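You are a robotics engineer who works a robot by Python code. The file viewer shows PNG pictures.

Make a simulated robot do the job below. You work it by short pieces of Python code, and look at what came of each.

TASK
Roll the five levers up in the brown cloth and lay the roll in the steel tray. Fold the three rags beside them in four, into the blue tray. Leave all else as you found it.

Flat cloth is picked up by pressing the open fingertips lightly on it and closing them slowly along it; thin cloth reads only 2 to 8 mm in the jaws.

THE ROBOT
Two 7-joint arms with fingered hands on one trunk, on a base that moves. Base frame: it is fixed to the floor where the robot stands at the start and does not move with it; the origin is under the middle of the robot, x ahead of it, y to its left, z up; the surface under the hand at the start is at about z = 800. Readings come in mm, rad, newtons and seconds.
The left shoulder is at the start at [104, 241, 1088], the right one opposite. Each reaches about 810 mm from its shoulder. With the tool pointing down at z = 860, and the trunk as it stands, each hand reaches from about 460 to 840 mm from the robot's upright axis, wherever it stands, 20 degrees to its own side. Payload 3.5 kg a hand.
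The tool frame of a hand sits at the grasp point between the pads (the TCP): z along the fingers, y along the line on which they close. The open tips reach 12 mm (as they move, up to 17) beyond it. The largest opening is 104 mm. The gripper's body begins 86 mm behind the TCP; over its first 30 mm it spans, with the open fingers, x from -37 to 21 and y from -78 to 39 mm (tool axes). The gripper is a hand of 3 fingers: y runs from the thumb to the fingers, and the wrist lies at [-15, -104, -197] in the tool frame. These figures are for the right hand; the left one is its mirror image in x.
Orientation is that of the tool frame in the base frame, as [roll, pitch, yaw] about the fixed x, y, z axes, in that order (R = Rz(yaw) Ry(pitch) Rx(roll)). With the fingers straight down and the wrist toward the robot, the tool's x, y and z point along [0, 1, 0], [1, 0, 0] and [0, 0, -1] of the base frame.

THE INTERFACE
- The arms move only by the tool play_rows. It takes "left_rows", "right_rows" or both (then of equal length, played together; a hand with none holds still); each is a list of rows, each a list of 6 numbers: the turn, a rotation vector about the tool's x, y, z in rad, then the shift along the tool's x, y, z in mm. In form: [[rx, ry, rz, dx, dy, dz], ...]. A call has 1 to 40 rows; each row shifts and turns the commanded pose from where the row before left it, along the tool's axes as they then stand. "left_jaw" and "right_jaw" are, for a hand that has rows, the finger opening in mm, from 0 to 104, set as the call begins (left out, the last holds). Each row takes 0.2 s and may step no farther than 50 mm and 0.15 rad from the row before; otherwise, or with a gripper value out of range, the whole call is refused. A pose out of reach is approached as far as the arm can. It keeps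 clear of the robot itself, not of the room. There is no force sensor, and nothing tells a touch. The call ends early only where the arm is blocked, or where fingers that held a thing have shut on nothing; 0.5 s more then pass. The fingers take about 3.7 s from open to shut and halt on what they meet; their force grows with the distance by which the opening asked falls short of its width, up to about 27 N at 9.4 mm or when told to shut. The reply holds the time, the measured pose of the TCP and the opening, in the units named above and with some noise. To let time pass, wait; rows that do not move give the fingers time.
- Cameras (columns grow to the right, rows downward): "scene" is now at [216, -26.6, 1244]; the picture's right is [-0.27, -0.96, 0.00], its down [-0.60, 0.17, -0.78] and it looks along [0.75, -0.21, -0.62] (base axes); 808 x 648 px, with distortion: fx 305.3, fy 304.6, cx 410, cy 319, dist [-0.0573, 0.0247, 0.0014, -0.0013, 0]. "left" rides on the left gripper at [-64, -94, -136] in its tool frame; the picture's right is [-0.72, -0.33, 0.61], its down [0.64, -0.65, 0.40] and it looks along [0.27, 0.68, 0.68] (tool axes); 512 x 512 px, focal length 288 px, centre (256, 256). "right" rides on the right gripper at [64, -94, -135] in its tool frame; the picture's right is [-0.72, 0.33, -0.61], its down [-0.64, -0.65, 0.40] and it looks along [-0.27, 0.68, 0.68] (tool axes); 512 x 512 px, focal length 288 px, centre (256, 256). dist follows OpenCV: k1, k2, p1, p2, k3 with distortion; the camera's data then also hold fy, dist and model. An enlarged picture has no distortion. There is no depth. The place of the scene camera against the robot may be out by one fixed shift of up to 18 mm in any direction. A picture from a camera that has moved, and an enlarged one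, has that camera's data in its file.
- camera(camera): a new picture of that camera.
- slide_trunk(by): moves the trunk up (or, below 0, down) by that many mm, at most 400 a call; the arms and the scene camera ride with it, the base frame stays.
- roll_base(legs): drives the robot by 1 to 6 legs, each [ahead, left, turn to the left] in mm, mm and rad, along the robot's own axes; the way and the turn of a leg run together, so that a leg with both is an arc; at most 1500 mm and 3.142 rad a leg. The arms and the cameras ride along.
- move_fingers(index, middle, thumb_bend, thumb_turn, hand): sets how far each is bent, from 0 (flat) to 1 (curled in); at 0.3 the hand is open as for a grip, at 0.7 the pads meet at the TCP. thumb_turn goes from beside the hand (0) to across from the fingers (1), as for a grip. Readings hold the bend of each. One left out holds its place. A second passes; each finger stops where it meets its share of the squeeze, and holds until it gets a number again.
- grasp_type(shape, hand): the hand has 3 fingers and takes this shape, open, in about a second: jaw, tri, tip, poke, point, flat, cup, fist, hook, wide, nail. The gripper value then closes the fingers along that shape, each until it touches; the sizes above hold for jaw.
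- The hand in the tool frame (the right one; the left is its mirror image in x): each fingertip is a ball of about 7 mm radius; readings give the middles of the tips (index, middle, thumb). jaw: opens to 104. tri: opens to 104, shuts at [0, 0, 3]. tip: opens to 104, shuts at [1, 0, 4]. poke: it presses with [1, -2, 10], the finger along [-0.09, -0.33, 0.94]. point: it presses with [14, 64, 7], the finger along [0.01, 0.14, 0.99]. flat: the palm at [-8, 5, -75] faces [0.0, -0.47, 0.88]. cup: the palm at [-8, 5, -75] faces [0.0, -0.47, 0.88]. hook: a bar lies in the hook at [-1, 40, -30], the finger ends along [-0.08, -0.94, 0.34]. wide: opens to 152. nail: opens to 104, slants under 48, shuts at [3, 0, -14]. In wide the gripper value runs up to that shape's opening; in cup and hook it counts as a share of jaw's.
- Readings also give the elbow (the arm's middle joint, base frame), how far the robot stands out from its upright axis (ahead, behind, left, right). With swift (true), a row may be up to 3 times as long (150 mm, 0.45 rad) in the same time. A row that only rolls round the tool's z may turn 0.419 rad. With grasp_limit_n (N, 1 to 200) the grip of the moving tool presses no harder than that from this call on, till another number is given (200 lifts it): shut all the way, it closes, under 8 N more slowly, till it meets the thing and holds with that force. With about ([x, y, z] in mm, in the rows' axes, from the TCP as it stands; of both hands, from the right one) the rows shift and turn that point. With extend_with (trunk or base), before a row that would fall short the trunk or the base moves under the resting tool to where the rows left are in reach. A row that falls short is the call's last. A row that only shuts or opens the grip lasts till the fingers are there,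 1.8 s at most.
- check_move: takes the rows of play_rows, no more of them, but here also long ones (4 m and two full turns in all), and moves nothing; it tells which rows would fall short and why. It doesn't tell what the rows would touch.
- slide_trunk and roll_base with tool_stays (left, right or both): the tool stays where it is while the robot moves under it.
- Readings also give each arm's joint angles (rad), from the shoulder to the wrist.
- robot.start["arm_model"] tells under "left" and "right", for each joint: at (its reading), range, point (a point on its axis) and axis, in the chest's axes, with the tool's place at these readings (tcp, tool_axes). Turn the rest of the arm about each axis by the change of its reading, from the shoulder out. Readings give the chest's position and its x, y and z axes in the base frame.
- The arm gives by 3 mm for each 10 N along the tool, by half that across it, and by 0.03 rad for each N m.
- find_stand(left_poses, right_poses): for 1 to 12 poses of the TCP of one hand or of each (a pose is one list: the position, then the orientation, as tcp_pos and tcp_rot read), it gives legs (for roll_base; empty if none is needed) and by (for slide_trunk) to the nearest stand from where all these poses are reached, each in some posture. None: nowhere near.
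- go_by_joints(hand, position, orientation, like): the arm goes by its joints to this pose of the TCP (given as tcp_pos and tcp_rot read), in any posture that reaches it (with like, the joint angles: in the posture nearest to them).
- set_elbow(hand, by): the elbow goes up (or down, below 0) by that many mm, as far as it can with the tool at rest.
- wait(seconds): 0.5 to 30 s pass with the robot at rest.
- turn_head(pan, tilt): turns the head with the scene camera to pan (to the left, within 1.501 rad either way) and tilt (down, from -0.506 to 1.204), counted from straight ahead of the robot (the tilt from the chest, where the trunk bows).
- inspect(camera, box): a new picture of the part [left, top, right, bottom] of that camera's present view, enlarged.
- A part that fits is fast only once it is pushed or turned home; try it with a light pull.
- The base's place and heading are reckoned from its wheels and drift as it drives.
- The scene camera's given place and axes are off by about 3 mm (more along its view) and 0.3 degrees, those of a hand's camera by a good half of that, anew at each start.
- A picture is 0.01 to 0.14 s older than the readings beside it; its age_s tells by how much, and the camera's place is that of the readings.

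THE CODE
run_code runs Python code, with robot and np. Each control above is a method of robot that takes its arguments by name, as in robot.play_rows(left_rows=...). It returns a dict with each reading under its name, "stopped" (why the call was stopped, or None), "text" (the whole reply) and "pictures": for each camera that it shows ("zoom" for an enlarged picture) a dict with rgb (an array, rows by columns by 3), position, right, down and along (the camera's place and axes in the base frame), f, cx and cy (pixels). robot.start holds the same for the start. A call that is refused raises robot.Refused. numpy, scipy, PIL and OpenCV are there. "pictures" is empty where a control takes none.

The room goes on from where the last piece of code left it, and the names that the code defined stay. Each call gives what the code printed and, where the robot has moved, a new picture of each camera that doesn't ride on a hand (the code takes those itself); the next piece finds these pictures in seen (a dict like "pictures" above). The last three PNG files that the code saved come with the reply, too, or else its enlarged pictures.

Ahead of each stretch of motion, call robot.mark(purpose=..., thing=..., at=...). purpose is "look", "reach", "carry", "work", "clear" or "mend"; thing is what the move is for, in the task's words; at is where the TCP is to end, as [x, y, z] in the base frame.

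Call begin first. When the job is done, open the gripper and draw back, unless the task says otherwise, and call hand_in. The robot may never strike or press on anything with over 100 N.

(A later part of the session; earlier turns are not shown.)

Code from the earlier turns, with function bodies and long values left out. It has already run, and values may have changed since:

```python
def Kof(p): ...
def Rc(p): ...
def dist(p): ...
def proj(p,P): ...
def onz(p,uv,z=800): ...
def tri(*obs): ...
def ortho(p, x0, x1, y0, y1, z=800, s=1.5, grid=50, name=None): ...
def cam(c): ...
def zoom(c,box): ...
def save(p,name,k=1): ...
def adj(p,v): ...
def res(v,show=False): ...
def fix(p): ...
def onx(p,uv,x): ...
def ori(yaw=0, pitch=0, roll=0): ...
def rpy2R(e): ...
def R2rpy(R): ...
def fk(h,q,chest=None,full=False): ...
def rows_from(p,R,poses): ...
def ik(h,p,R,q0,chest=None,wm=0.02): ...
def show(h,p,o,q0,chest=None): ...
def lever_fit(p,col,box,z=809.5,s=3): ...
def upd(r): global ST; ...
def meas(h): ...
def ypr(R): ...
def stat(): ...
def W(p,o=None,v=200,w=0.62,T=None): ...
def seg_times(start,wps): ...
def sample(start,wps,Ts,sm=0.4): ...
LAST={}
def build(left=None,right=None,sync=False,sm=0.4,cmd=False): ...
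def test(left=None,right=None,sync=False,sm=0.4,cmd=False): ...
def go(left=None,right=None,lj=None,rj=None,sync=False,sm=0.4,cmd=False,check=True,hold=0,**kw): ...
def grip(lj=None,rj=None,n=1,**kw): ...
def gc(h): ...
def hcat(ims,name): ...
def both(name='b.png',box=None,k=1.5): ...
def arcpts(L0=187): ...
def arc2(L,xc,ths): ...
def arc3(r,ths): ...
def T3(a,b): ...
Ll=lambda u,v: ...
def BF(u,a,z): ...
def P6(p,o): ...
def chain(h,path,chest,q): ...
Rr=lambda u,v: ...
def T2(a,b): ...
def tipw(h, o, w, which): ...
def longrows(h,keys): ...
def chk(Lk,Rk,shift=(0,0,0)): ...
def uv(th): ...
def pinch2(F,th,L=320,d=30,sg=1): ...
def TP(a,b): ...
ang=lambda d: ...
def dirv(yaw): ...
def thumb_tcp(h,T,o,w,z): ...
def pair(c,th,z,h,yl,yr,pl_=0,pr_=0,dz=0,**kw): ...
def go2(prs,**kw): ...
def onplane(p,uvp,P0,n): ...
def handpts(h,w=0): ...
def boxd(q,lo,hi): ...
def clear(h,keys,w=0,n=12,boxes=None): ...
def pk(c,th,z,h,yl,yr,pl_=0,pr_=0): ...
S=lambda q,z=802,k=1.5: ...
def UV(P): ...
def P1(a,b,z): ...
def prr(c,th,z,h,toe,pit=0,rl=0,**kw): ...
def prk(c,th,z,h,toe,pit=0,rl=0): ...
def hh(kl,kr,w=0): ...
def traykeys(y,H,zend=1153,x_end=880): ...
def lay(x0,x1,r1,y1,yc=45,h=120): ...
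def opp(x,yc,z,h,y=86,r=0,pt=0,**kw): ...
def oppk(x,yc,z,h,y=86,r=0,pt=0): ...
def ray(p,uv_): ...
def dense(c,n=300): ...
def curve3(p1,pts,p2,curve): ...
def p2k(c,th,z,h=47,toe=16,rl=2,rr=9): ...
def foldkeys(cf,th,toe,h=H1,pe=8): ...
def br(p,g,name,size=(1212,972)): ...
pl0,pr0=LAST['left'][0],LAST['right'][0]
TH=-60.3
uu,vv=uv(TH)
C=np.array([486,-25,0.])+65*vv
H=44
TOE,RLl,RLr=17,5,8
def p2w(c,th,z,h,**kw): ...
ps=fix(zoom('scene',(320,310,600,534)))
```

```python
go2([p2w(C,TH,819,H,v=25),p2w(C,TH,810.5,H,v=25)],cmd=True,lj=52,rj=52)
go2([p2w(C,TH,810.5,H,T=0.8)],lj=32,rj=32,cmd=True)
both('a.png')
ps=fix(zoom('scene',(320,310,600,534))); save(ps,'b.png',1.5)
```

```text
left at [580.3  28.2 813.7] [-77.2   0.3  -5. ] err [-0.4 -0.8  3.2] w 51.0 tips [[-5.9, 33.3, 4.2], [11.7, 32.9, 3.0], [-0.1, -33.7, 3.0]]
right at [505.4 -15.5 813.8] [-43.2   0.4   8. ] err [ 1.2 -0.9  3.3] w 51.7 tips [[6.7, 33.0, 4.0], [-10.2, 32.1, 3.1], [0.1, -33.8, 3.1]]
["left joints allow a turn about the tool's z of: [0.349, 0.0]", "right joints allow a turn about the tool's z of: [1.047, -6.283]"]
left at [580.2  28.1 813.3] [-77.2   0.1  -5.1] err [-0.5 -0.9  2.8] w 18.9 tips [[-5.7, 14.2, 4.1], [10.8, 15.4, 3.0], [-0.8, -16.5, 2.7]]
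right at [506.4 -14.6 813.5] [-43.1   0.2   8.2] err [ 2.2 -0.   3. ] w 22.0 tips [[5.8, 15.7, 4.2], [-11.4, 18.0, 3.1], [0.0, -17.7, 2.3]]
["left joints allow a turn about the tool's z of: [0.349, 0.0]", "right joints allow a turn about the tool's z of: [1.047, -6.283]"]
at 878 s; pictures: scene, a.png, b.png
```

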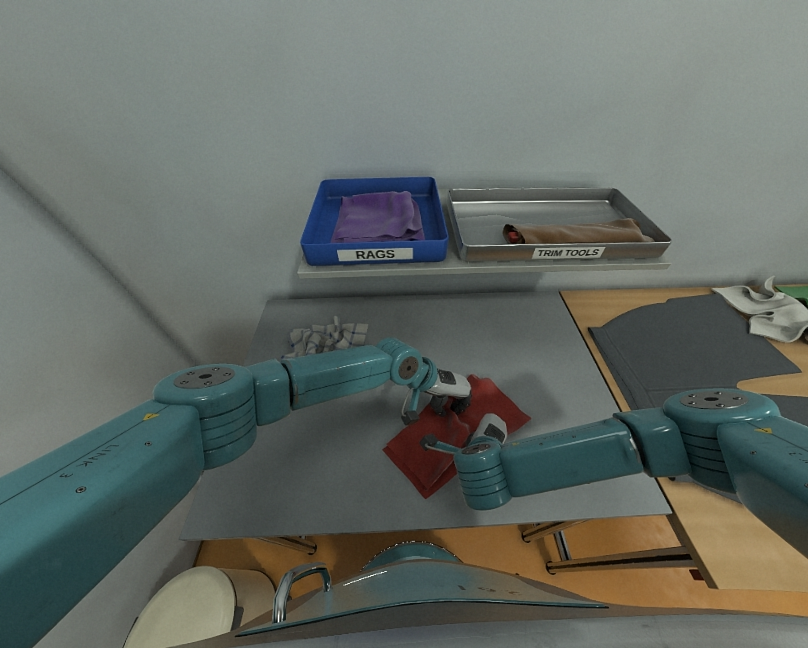

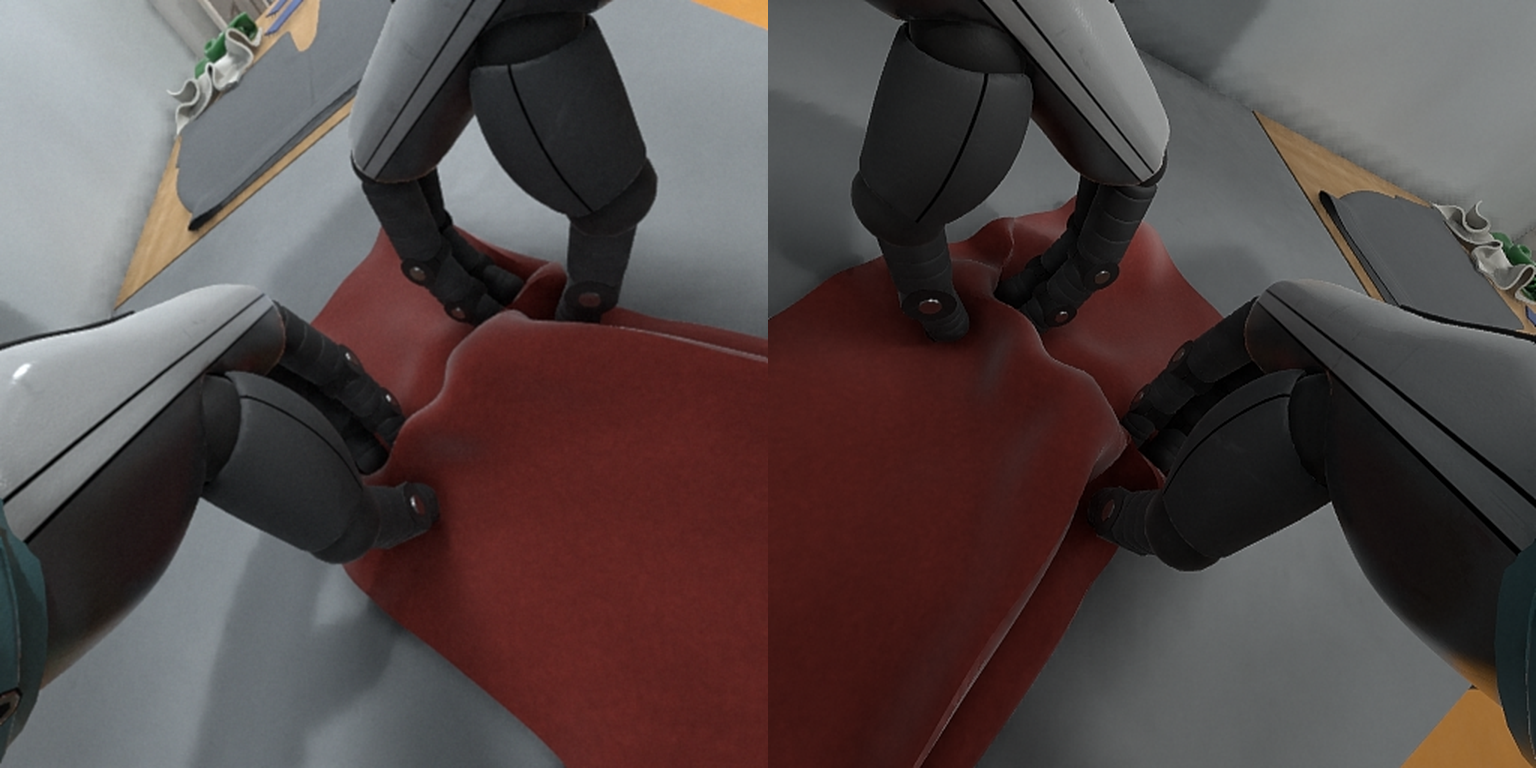

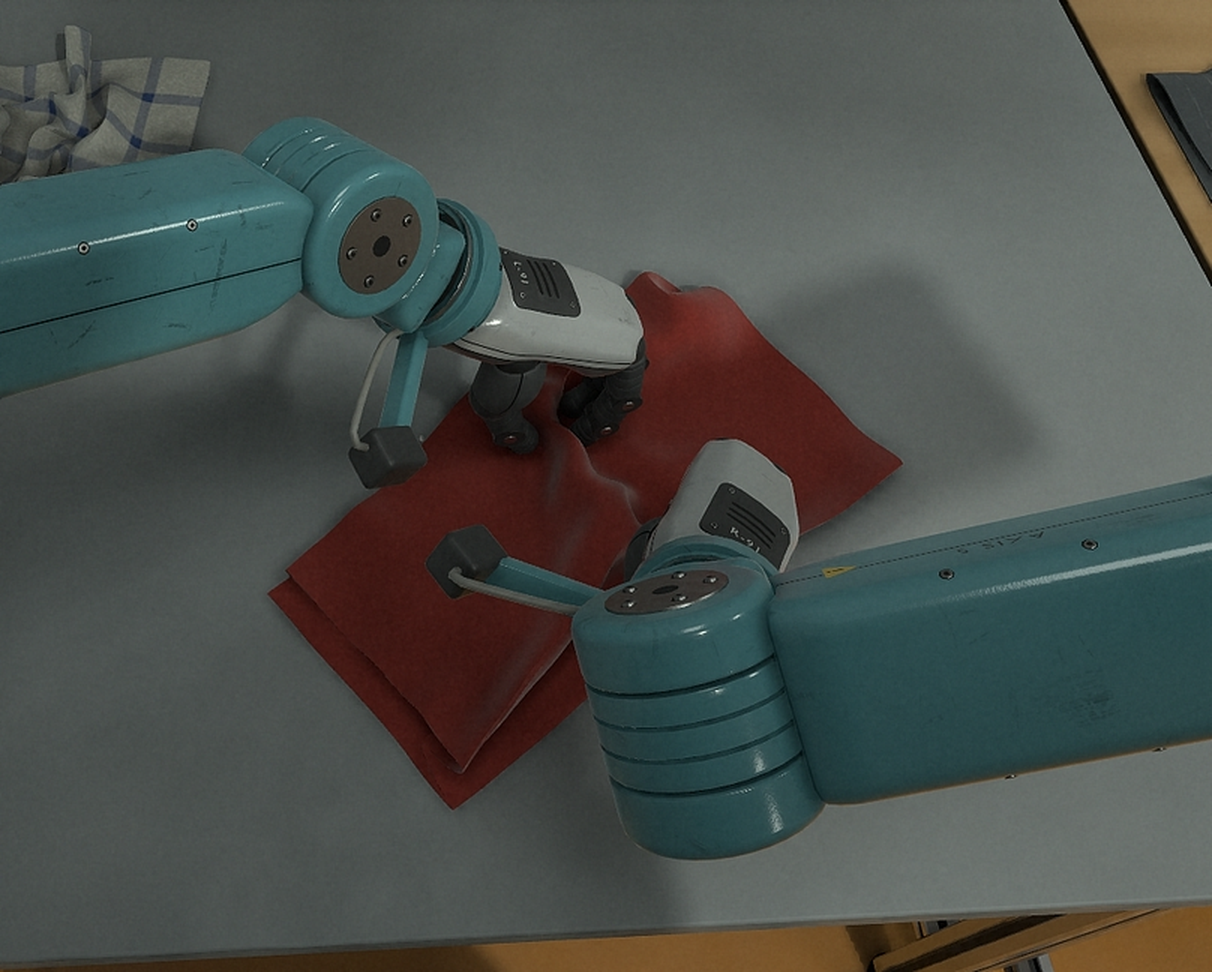

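```python
go2([p2w(C,TH,811,H,T=1.2)],lj=0,rj=0,cmd=True)
robot.mark(purpose='work',thing='red rag',at=[582,29,875])
go2([p2w(C,TH,875,H+0.5,v=70)],cmd=True)
both('a.png')
ps=fix(zoom('scene',(320,310,600,534))); save(ps,'b.png',1.5)
```

```text
left at [580.1  28.4 813.7] [-77.2   0.   -5.2] err [-0.6 -0.6  2.7] w 4.8 tips [[-7.4, 8.2, 3.8], [10.9, 5.6, 3.0], [-1.2, -7.0, 1.2]]
right at [506.5 -14.4 813.9] [-43.1   0.1   8.3] err [2.3 0.2 2.9] w 7.0 tips [[5.0, 9.1, 4.0], [-10.9, 9.4, 3.0], [0.7, -6.0, 0.8]]
["left joints allow a turn about the tool's z of: [0.349, 0.0]", "right joints allow a turn about the tool's z of: [1.047, -6.283]"]
left at [579.8  28.8 875.7] [-77.1  -0.1  -5.3] err [-1.3 -0.5  0.7] w 2.0 tips [[-4.5, 8.2, 4.9], [11.5, 4.9, 2.8], [0.3, -7.8, 1.4]]
right at [505.1 -15.8 875.8] [-43.2  -0.1   8.1] err [ 1.3 -1.   0.8] w 3.1 tips [[7.4, 7.5, 4.5], [-11.1, 7.5, 4.0], [3.1, -7.5, 2.5]]
["left joints allow a turn about the tool's z of: [0.698, 0.0]", "right joints allow a turn about the tool's z of: [0.698, -6.283]"]
at 883 s; pictures: scene, a.png, b.png
```

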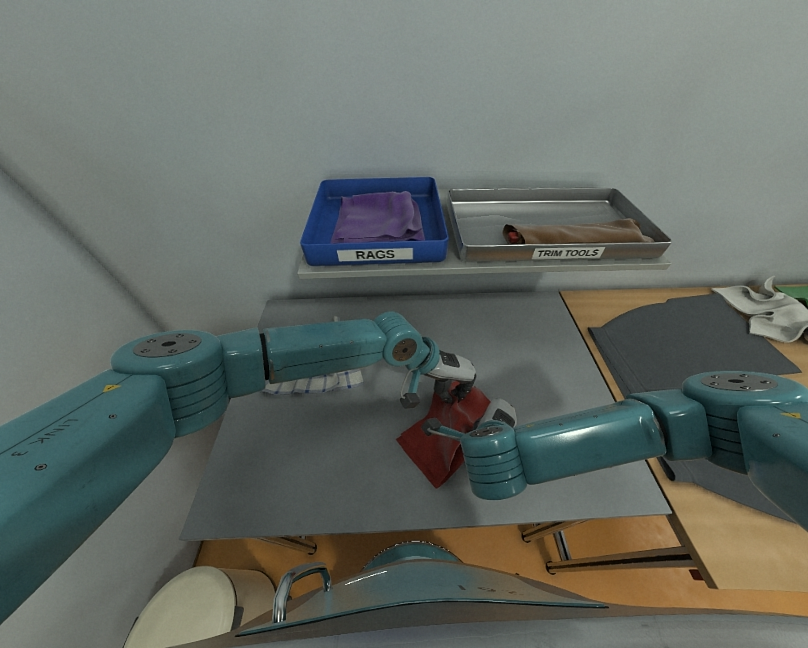

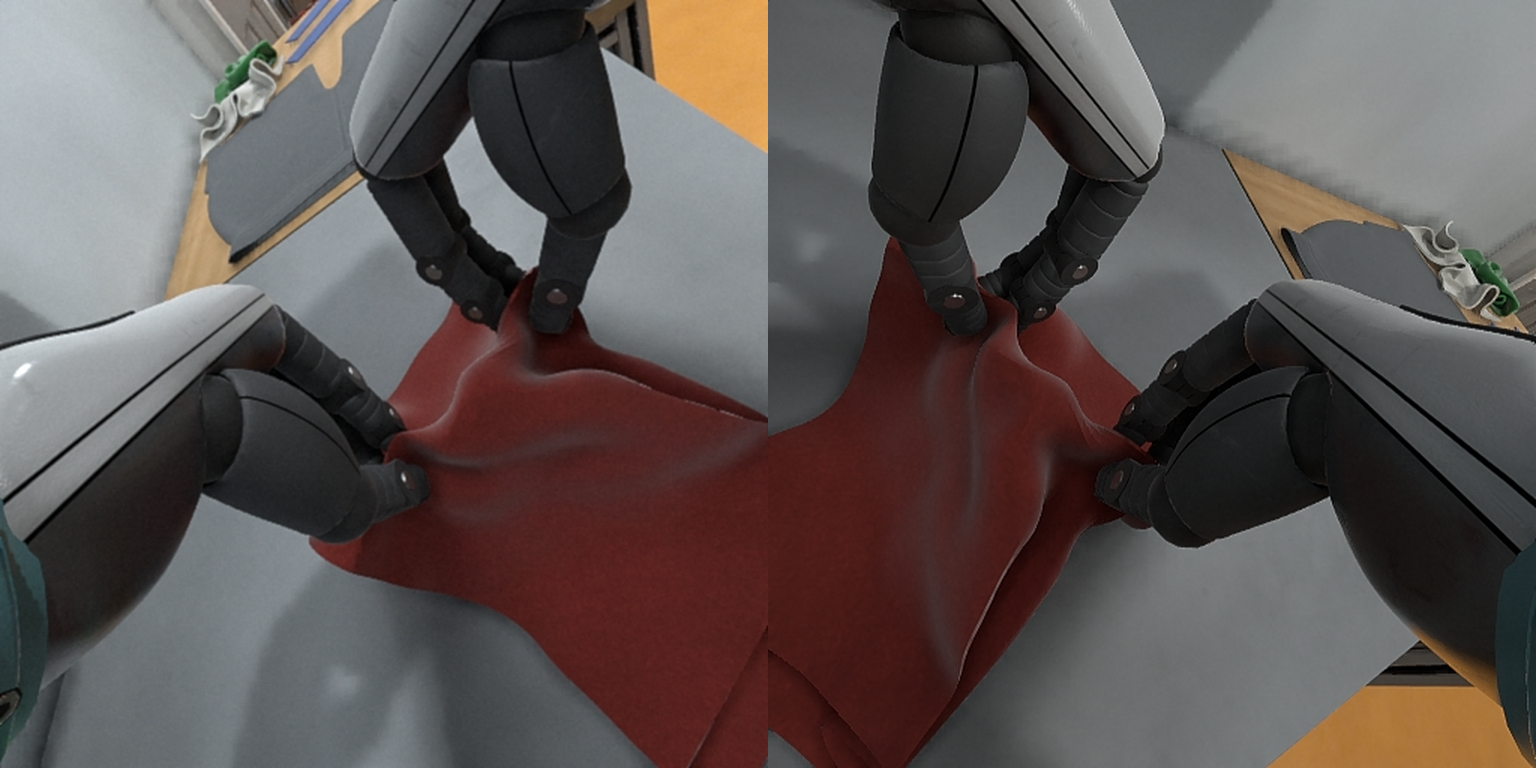

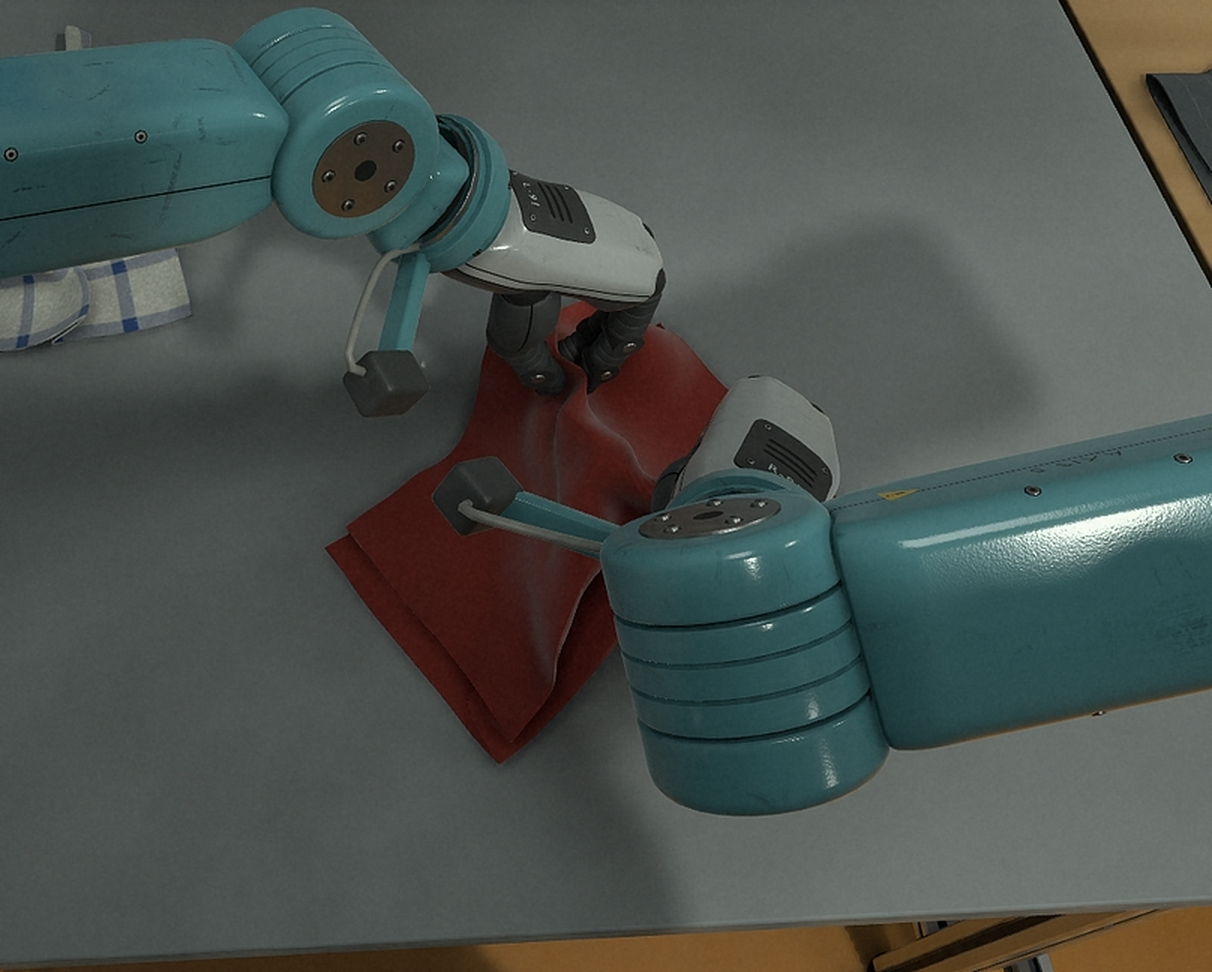

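```python
H=45; RL=6; YT=152
K=[p2k(C,TH,965,H,TOE,RLl,RLr),prk((560,70),-22,1040,H,TOE,10,RL),prk((575,135),0,1200,H,TOE,22,RL),prk((640,YT),0,1297,H,TOE,25,RL)]
K3=[prk((700,YT),0,1268,H,TOE,23,RL),prk((765,YT),0,1240,H,TOE,20,RL),prk((820,YT),0,1214,H,TOE,17,RL),prk((858,YT),0,1194,H,TOE,14,RL),prk((884,YT),0,1172,H,TOE,13,RL)]
t=chk([k[0] for k in K+K3],[k[1] for k in K+K3]); print(t[:200],clear('left',[k[0] for k in K+K3]),clear('right',[k[1] for k in K+K3]))
robot.mark(purpose='carry',thing='red rag',at=[640,YT+H,1297])
vs=(110,120,140,120)
go(left=[W(*k[0],v=s) for k,s in zip(K,vs)],right=[W(*k[1],v=s) for k,s in zip(K,vs)],sync=True,cmd=True)
both('a.png')
ps2=fix(zoom('scene',(250,100,530,324))); save(ps2,'b.png',1.5)
```

```text
every row is in reach
left fingertips at the last pose, as now bent (base frame): [[892.0, 189.0, 1171.0], [894.0, 205.0, 1171.0], [878.0, 198.0, 1170.0]]
right fingertips at the last pose, as now ben (13, 1, array([ 884.,  197., 1172.])) (13, 1, array([ 884.,  107., 1172.]))
left at [ 640.6  196.8 1298.5] [-17.2  24.8  -6.1] err [ 0.6 -0.2  1.5] w 1.8 tips [[-4.5, 8.2, 4.9], [11.5, 4.9, 2.8], [0.1, -7.0, 2.0]]
right at [ 639.9  107.9 1297.6] [17.5 24.8  5.6] err [-0.1  0.9  0.6] w 2.0 tips [[3.8, 10.0, 4.9], [-12.1, 6.2, 2.3], [3.0, -6.4, 2.0]]
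["left joints allow a turn about the tool's z of: [3.84, -1.92]", "right joints allow a turn about the tool's z of: [1.92, -3.84]"]
at 888 s; pictures: scene, a.png, b.png
```

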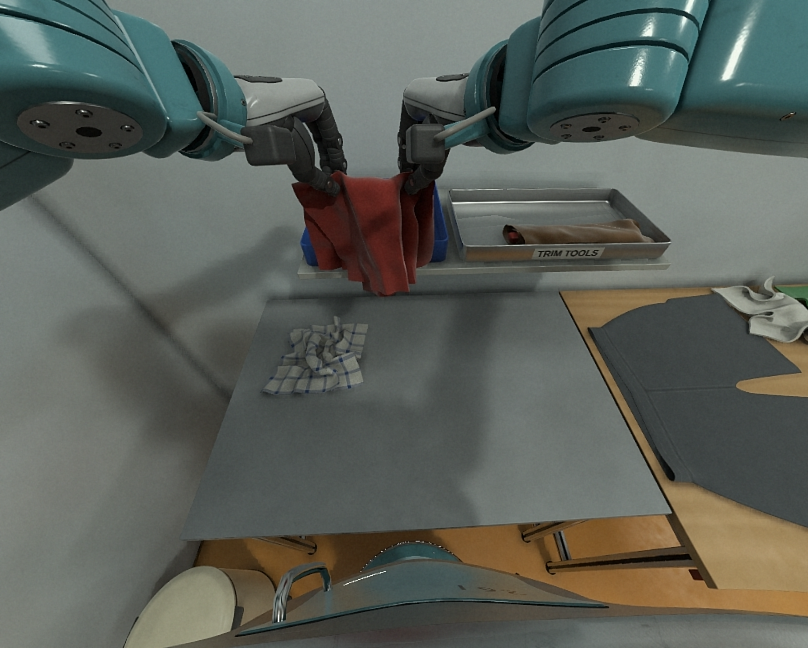

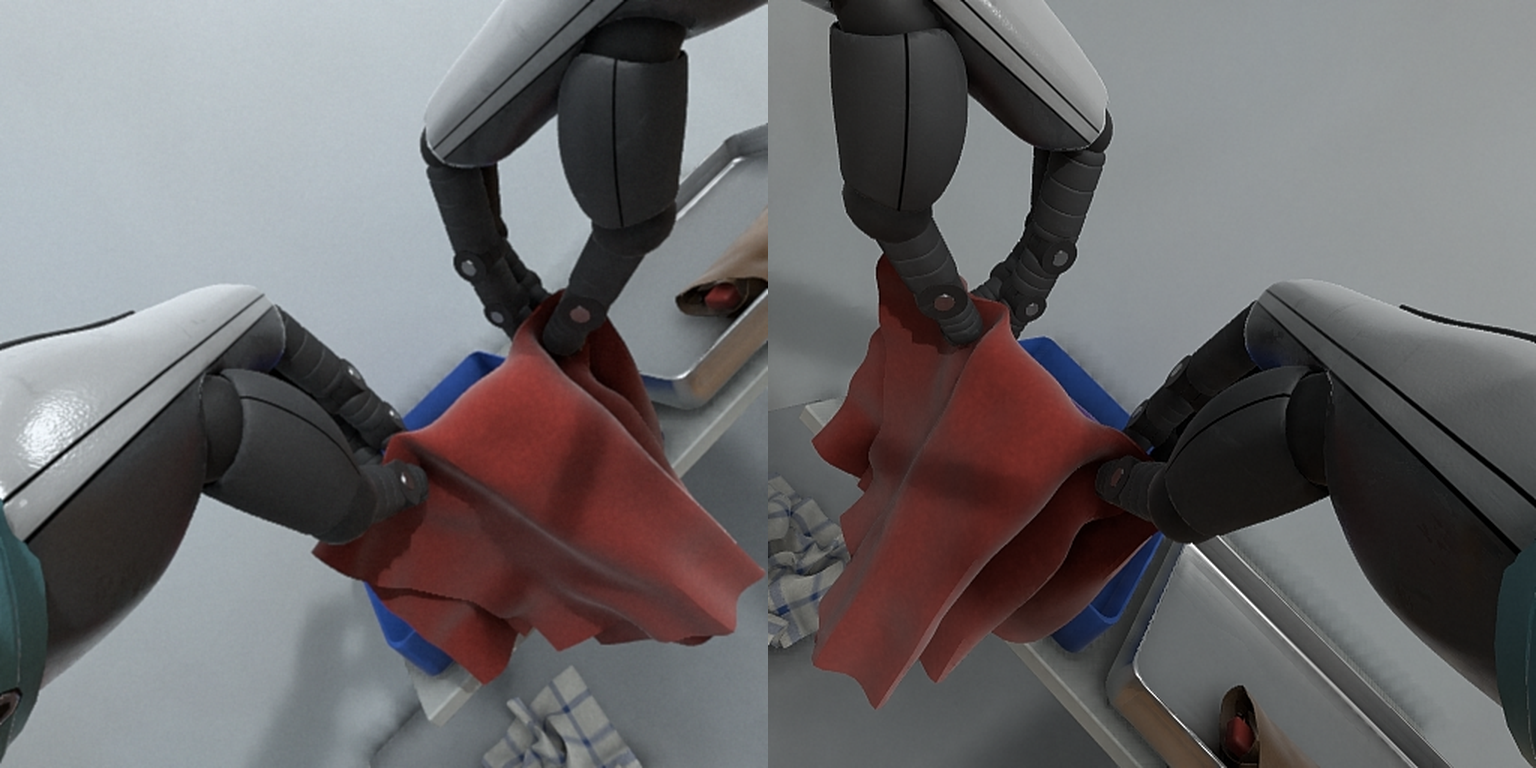

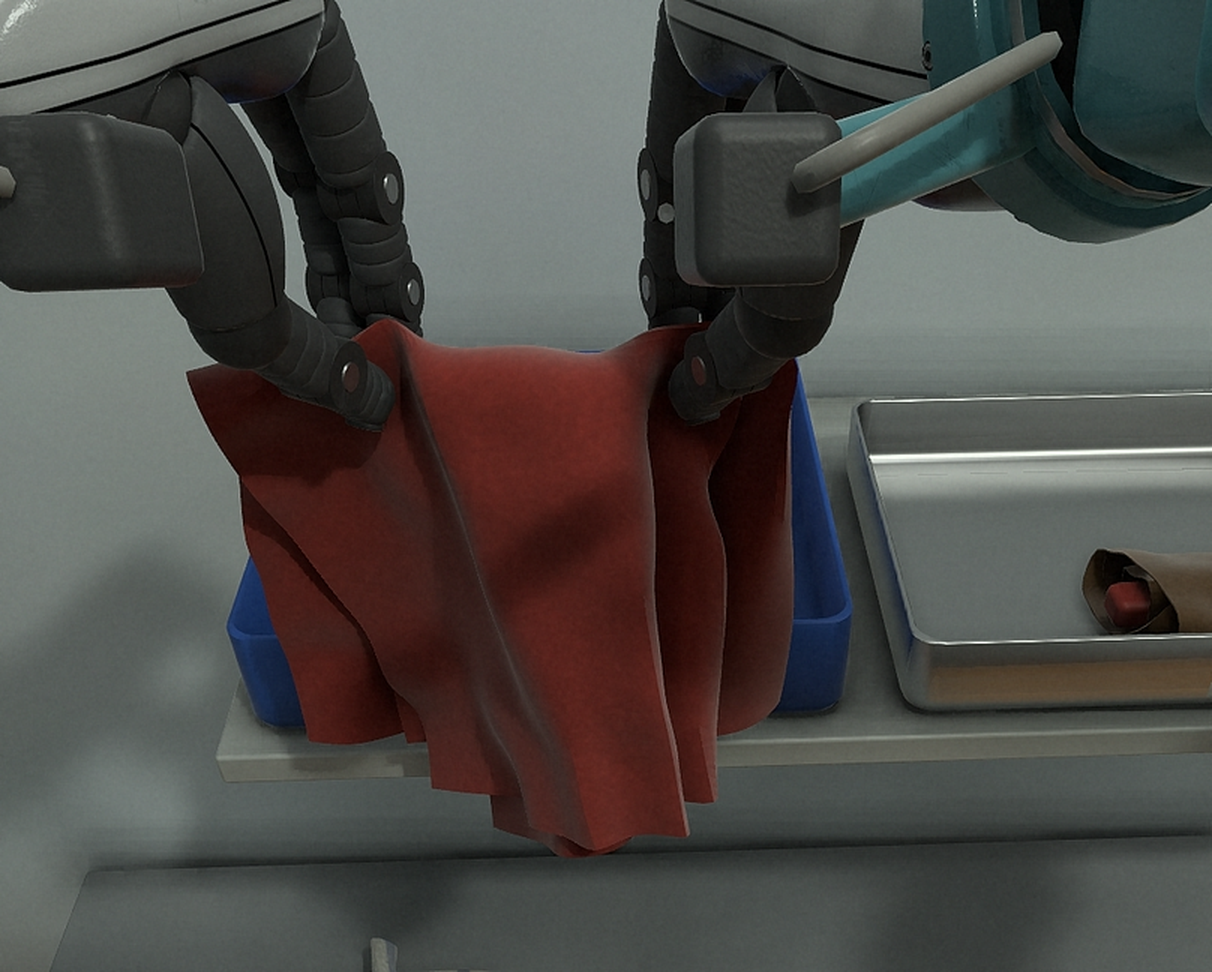

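```python
YT=156; H=46
robot.mark(purpose='carry',thing='red rag',at=[884,YT+H,1172])
go2([prr((700,YT),0,1266,H,TOE-1,22,RL,v=90),prr((765,YT),0,1236,H,TOE-1,19,RL,v=90),prr((820,YT),0,1212,H,TOE-1,16,RL,v=80),prr((860,YT),0,1196,H,TOE-1,14,RL,v=60)],cmd=True)
both('a.png')
ps2=fix(zoom('scene',(270,130,480,298))); save(ps2,'b.png',1.5)
```

```text
left at [ 859.6  200.4 1197.5] [-16.1  14.2  -6.3] err [-0.4 -1.6  1.5] w 1.8 tips [[-4.5, 8.2, 4.9], [11.5, 4.9, 2.8], [0.1, -7.0, 2.0]]
right at [ 859.7  112.  1198.5] [16.7 14.3  6. ] err [-0.3  2.   2.5] w 1.8 tips [[3.9, 8.8, 5.7], [-12.1, 6.2, 2.3], [2.9, -7.4, 2.1]]
["left joints allow a turn about the tool's z of: [0.698, -1.047]", "right joints allow a turn about the tool's z of: [0.873, -0.524]"]
at 893 s; pictures: scene, a.png, b.png
```

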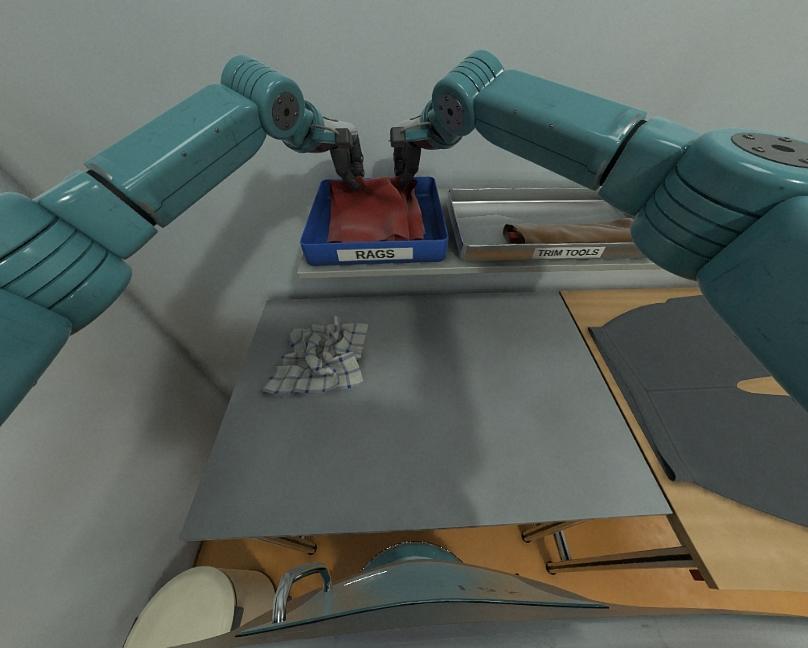

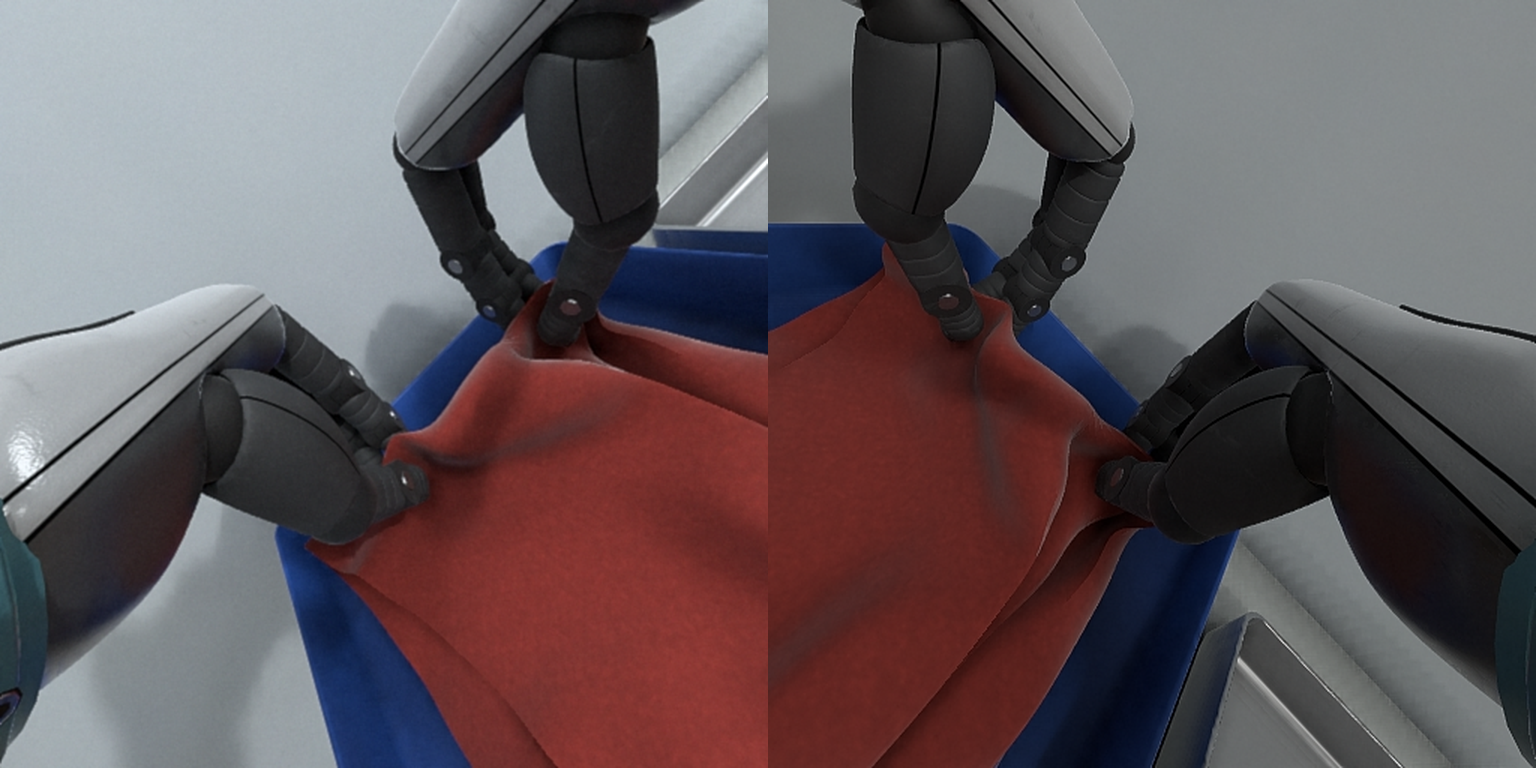

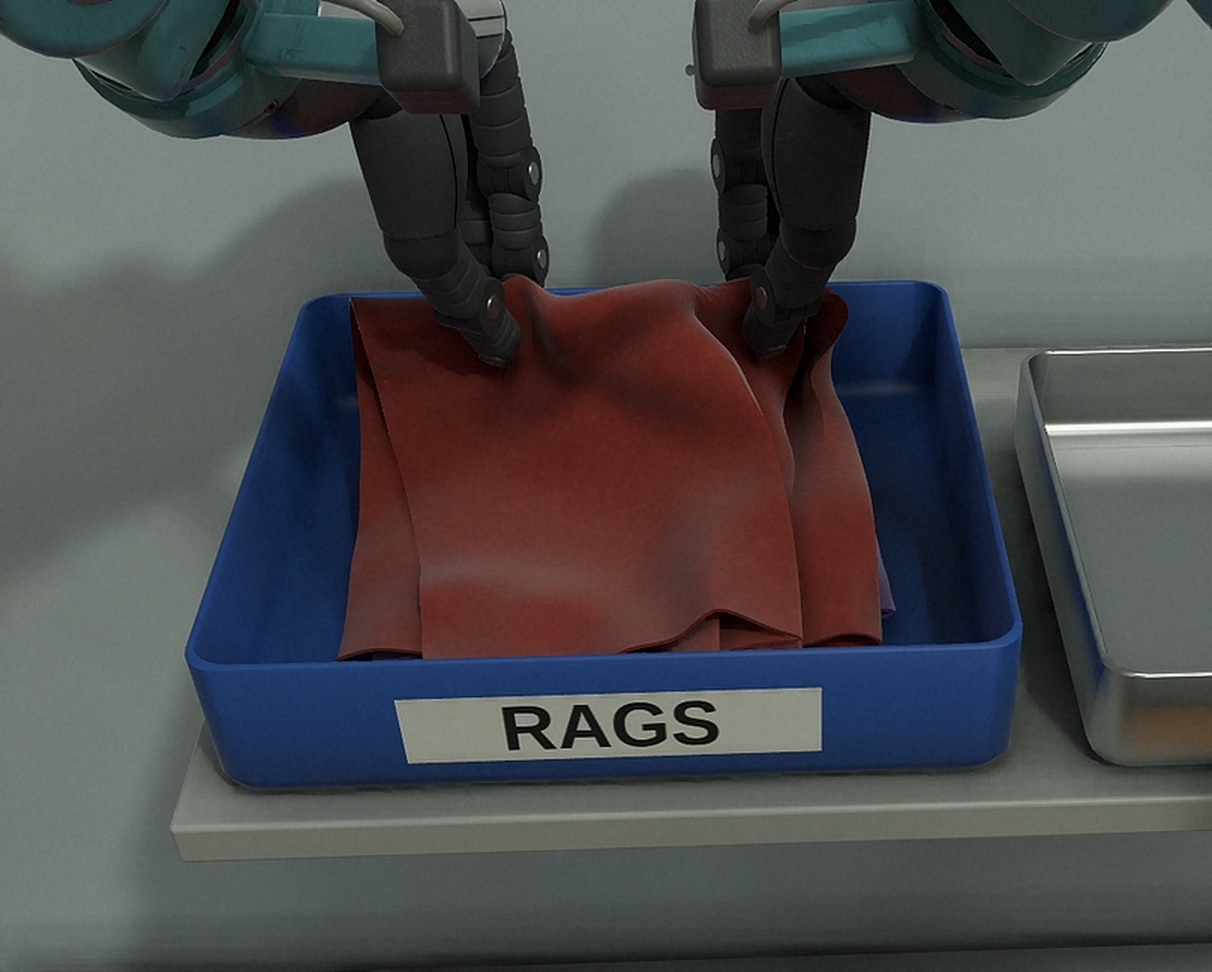

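```python
H=44.5
go2([prr((881,YT),0,1176,H,TOE,13,RL,v=40)],cmd=True)
robot.mark(purpose='clear',thing='red rag',at=[880,YT+H,1220])
go2([prr((882,YT),0,1176,H,TOE,13,RL,T=1.0)],lj=30,rj=30,cmd=True)
go2([prr((880,YT),0,1220,H+5,TOE,16,RL,v=70)],cmd=True)
both('a.png')
ps2=fix(zoom('scene',(270,130,480,298))); save(ps2,'b.png',1.5)
```

```text
left at [ 881.3  200.1 1177.2] [-17.   12.8  -6.1] err [ 0.3 -0.4  1.2] w 1.8 tips [[-4.5, 8.2, 4.9], [11.5, 4.9, 2.8], [0.1, -7.0, 2.0]]
right at [ 881.7  112.5 1177. ] [17.4 13.3  6.1] err [0.7 1.  1. ] w 1.8 tips [[3.9, 8.8, 5.7], [-12.1, 6.2, 2.3], [2.9, -7.4, 2.1]]
["left joints allow a turn about the tool's z of: [0.349, -0.873]", "right joints allow a turn about the tool's z of: [0.524, -0.175]"]
left at [ 882.6  200.8 1176.3] [-17.1  12.9  -5.9] err [0.6 0.3 0.3] w 30.4 tips [[-6.0, 22.2, 4.1], [11.3, 22.1, 3.5], [0.8, -22.8, 2.5]]
right at [ 883.1  111.1 1176.3] [17.1 13.2  6.2] err [ 1.1 -0.4  0.3] w 29.9 tips [[6.3, 22.6, 4.0], [-11.1, 23.3, 2.7], [-0.8, -23.2, 2.6]]
["left joints allow a turn about the tool's z of: [0.349, -0.873]", "right joints allow a turn about the tool's z of: [0.524, -0.175]"]
left at [ 880.6  206.  1220.5] [-17.   15.9  -6.1] err [0.6 0.5 0.5] w 30.4 tips [[-6.0, 22.2, 4.1], [11.3, 22.1, 3.5], [0.8, -22.8, 2.5]]
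right at [ 880.8  106.3 1220.3] [17.2 15.8  6.2] err [ 0.8 -0.2  0.3] w 29.9 tips [[6.3, 22.6, 4.0], [-11.1, 23.3, 2.7], [-0.8, -23.2, 2.6]]
["left joints allow a turn about the tool's z of: [0.349, -1.047]", "right joints allow a turn about the tool's z of: [0.698, -0.175]"]
at 898 s; pictures: scene, a.png, b.png
```

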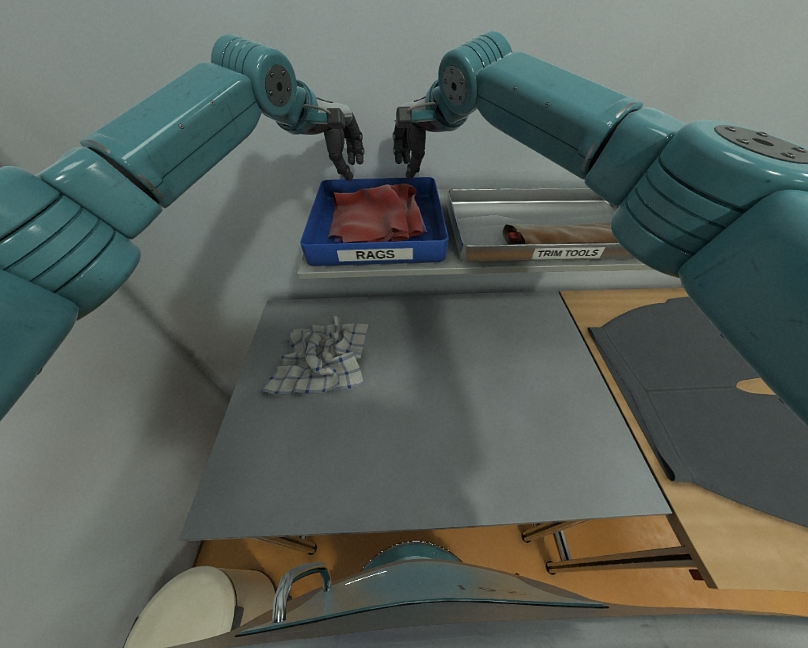

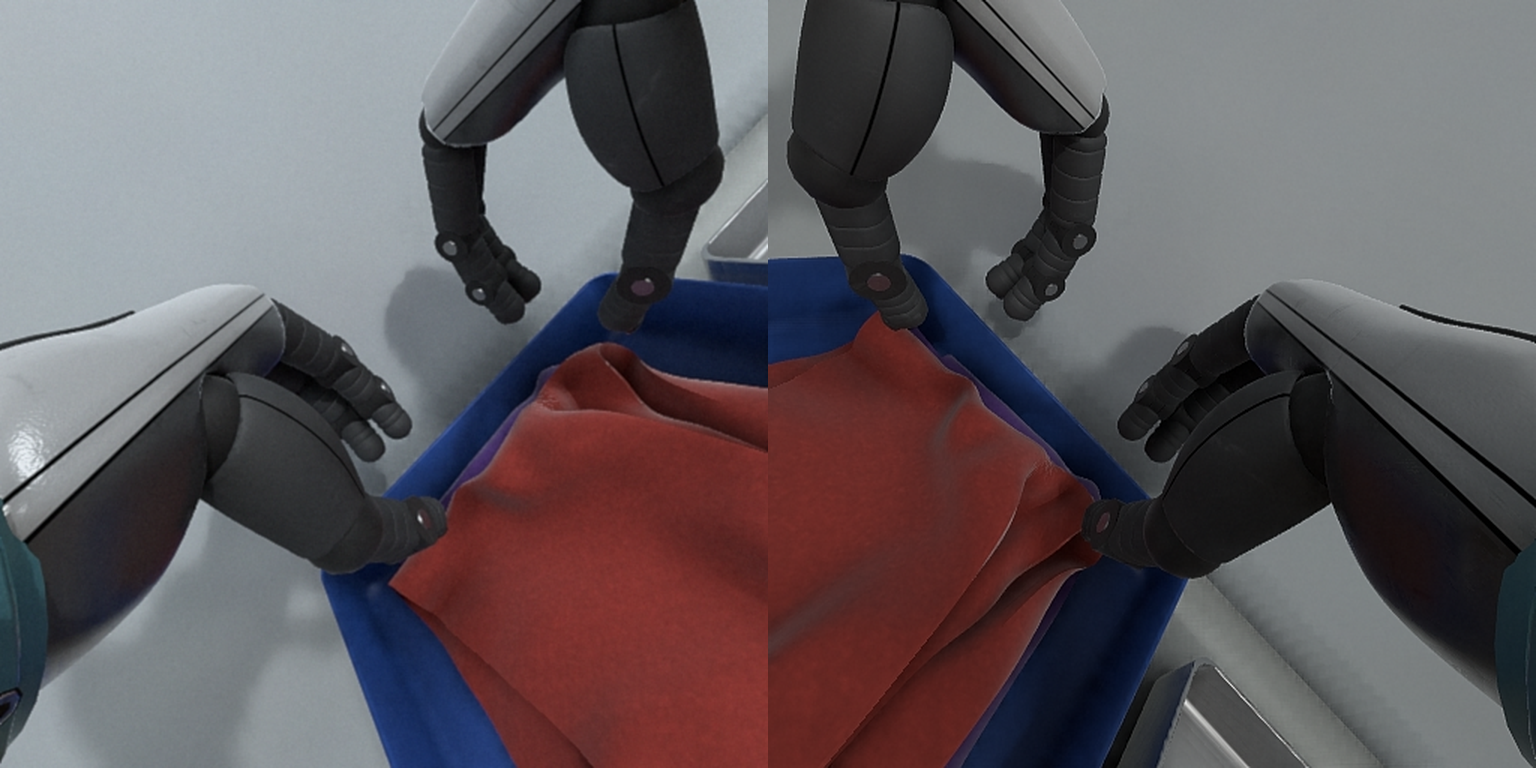

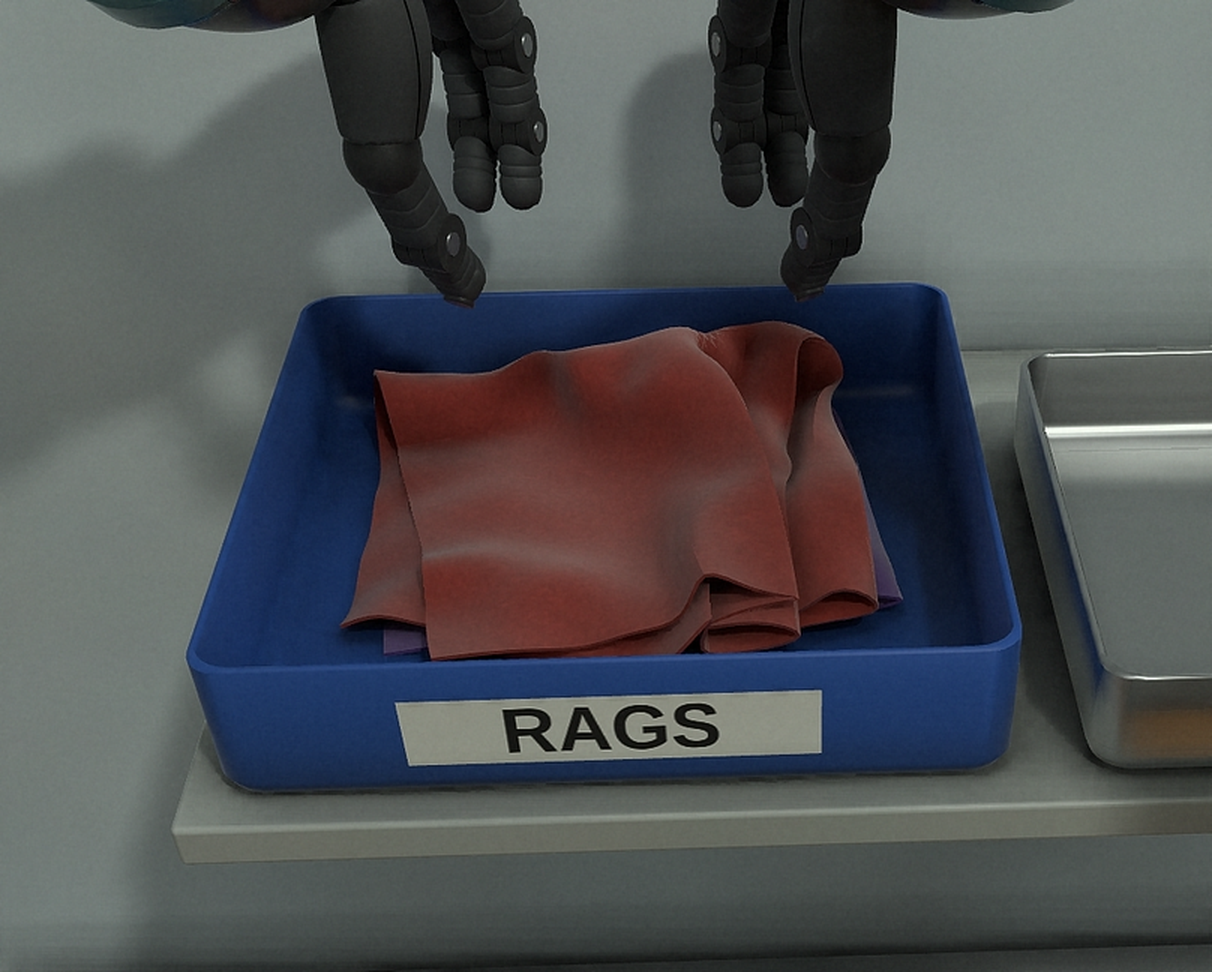

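```python
pchk=fix(zoom('scene',(245,300,385,412)))
ortho(pchk,620,930,180,510,z=802,s=3.2,name='a.png')
z1=fix(zoom('scene',(322,215,382,255))); br(z1,1.6,'b.png',(1200,800))
z1=fix(zoom('scene',(278,312,338,360))); br(z1,1.6,'c.png',(1200,960))
```

```text
at 898 s; pictures: a.png, b.png, c.png
```

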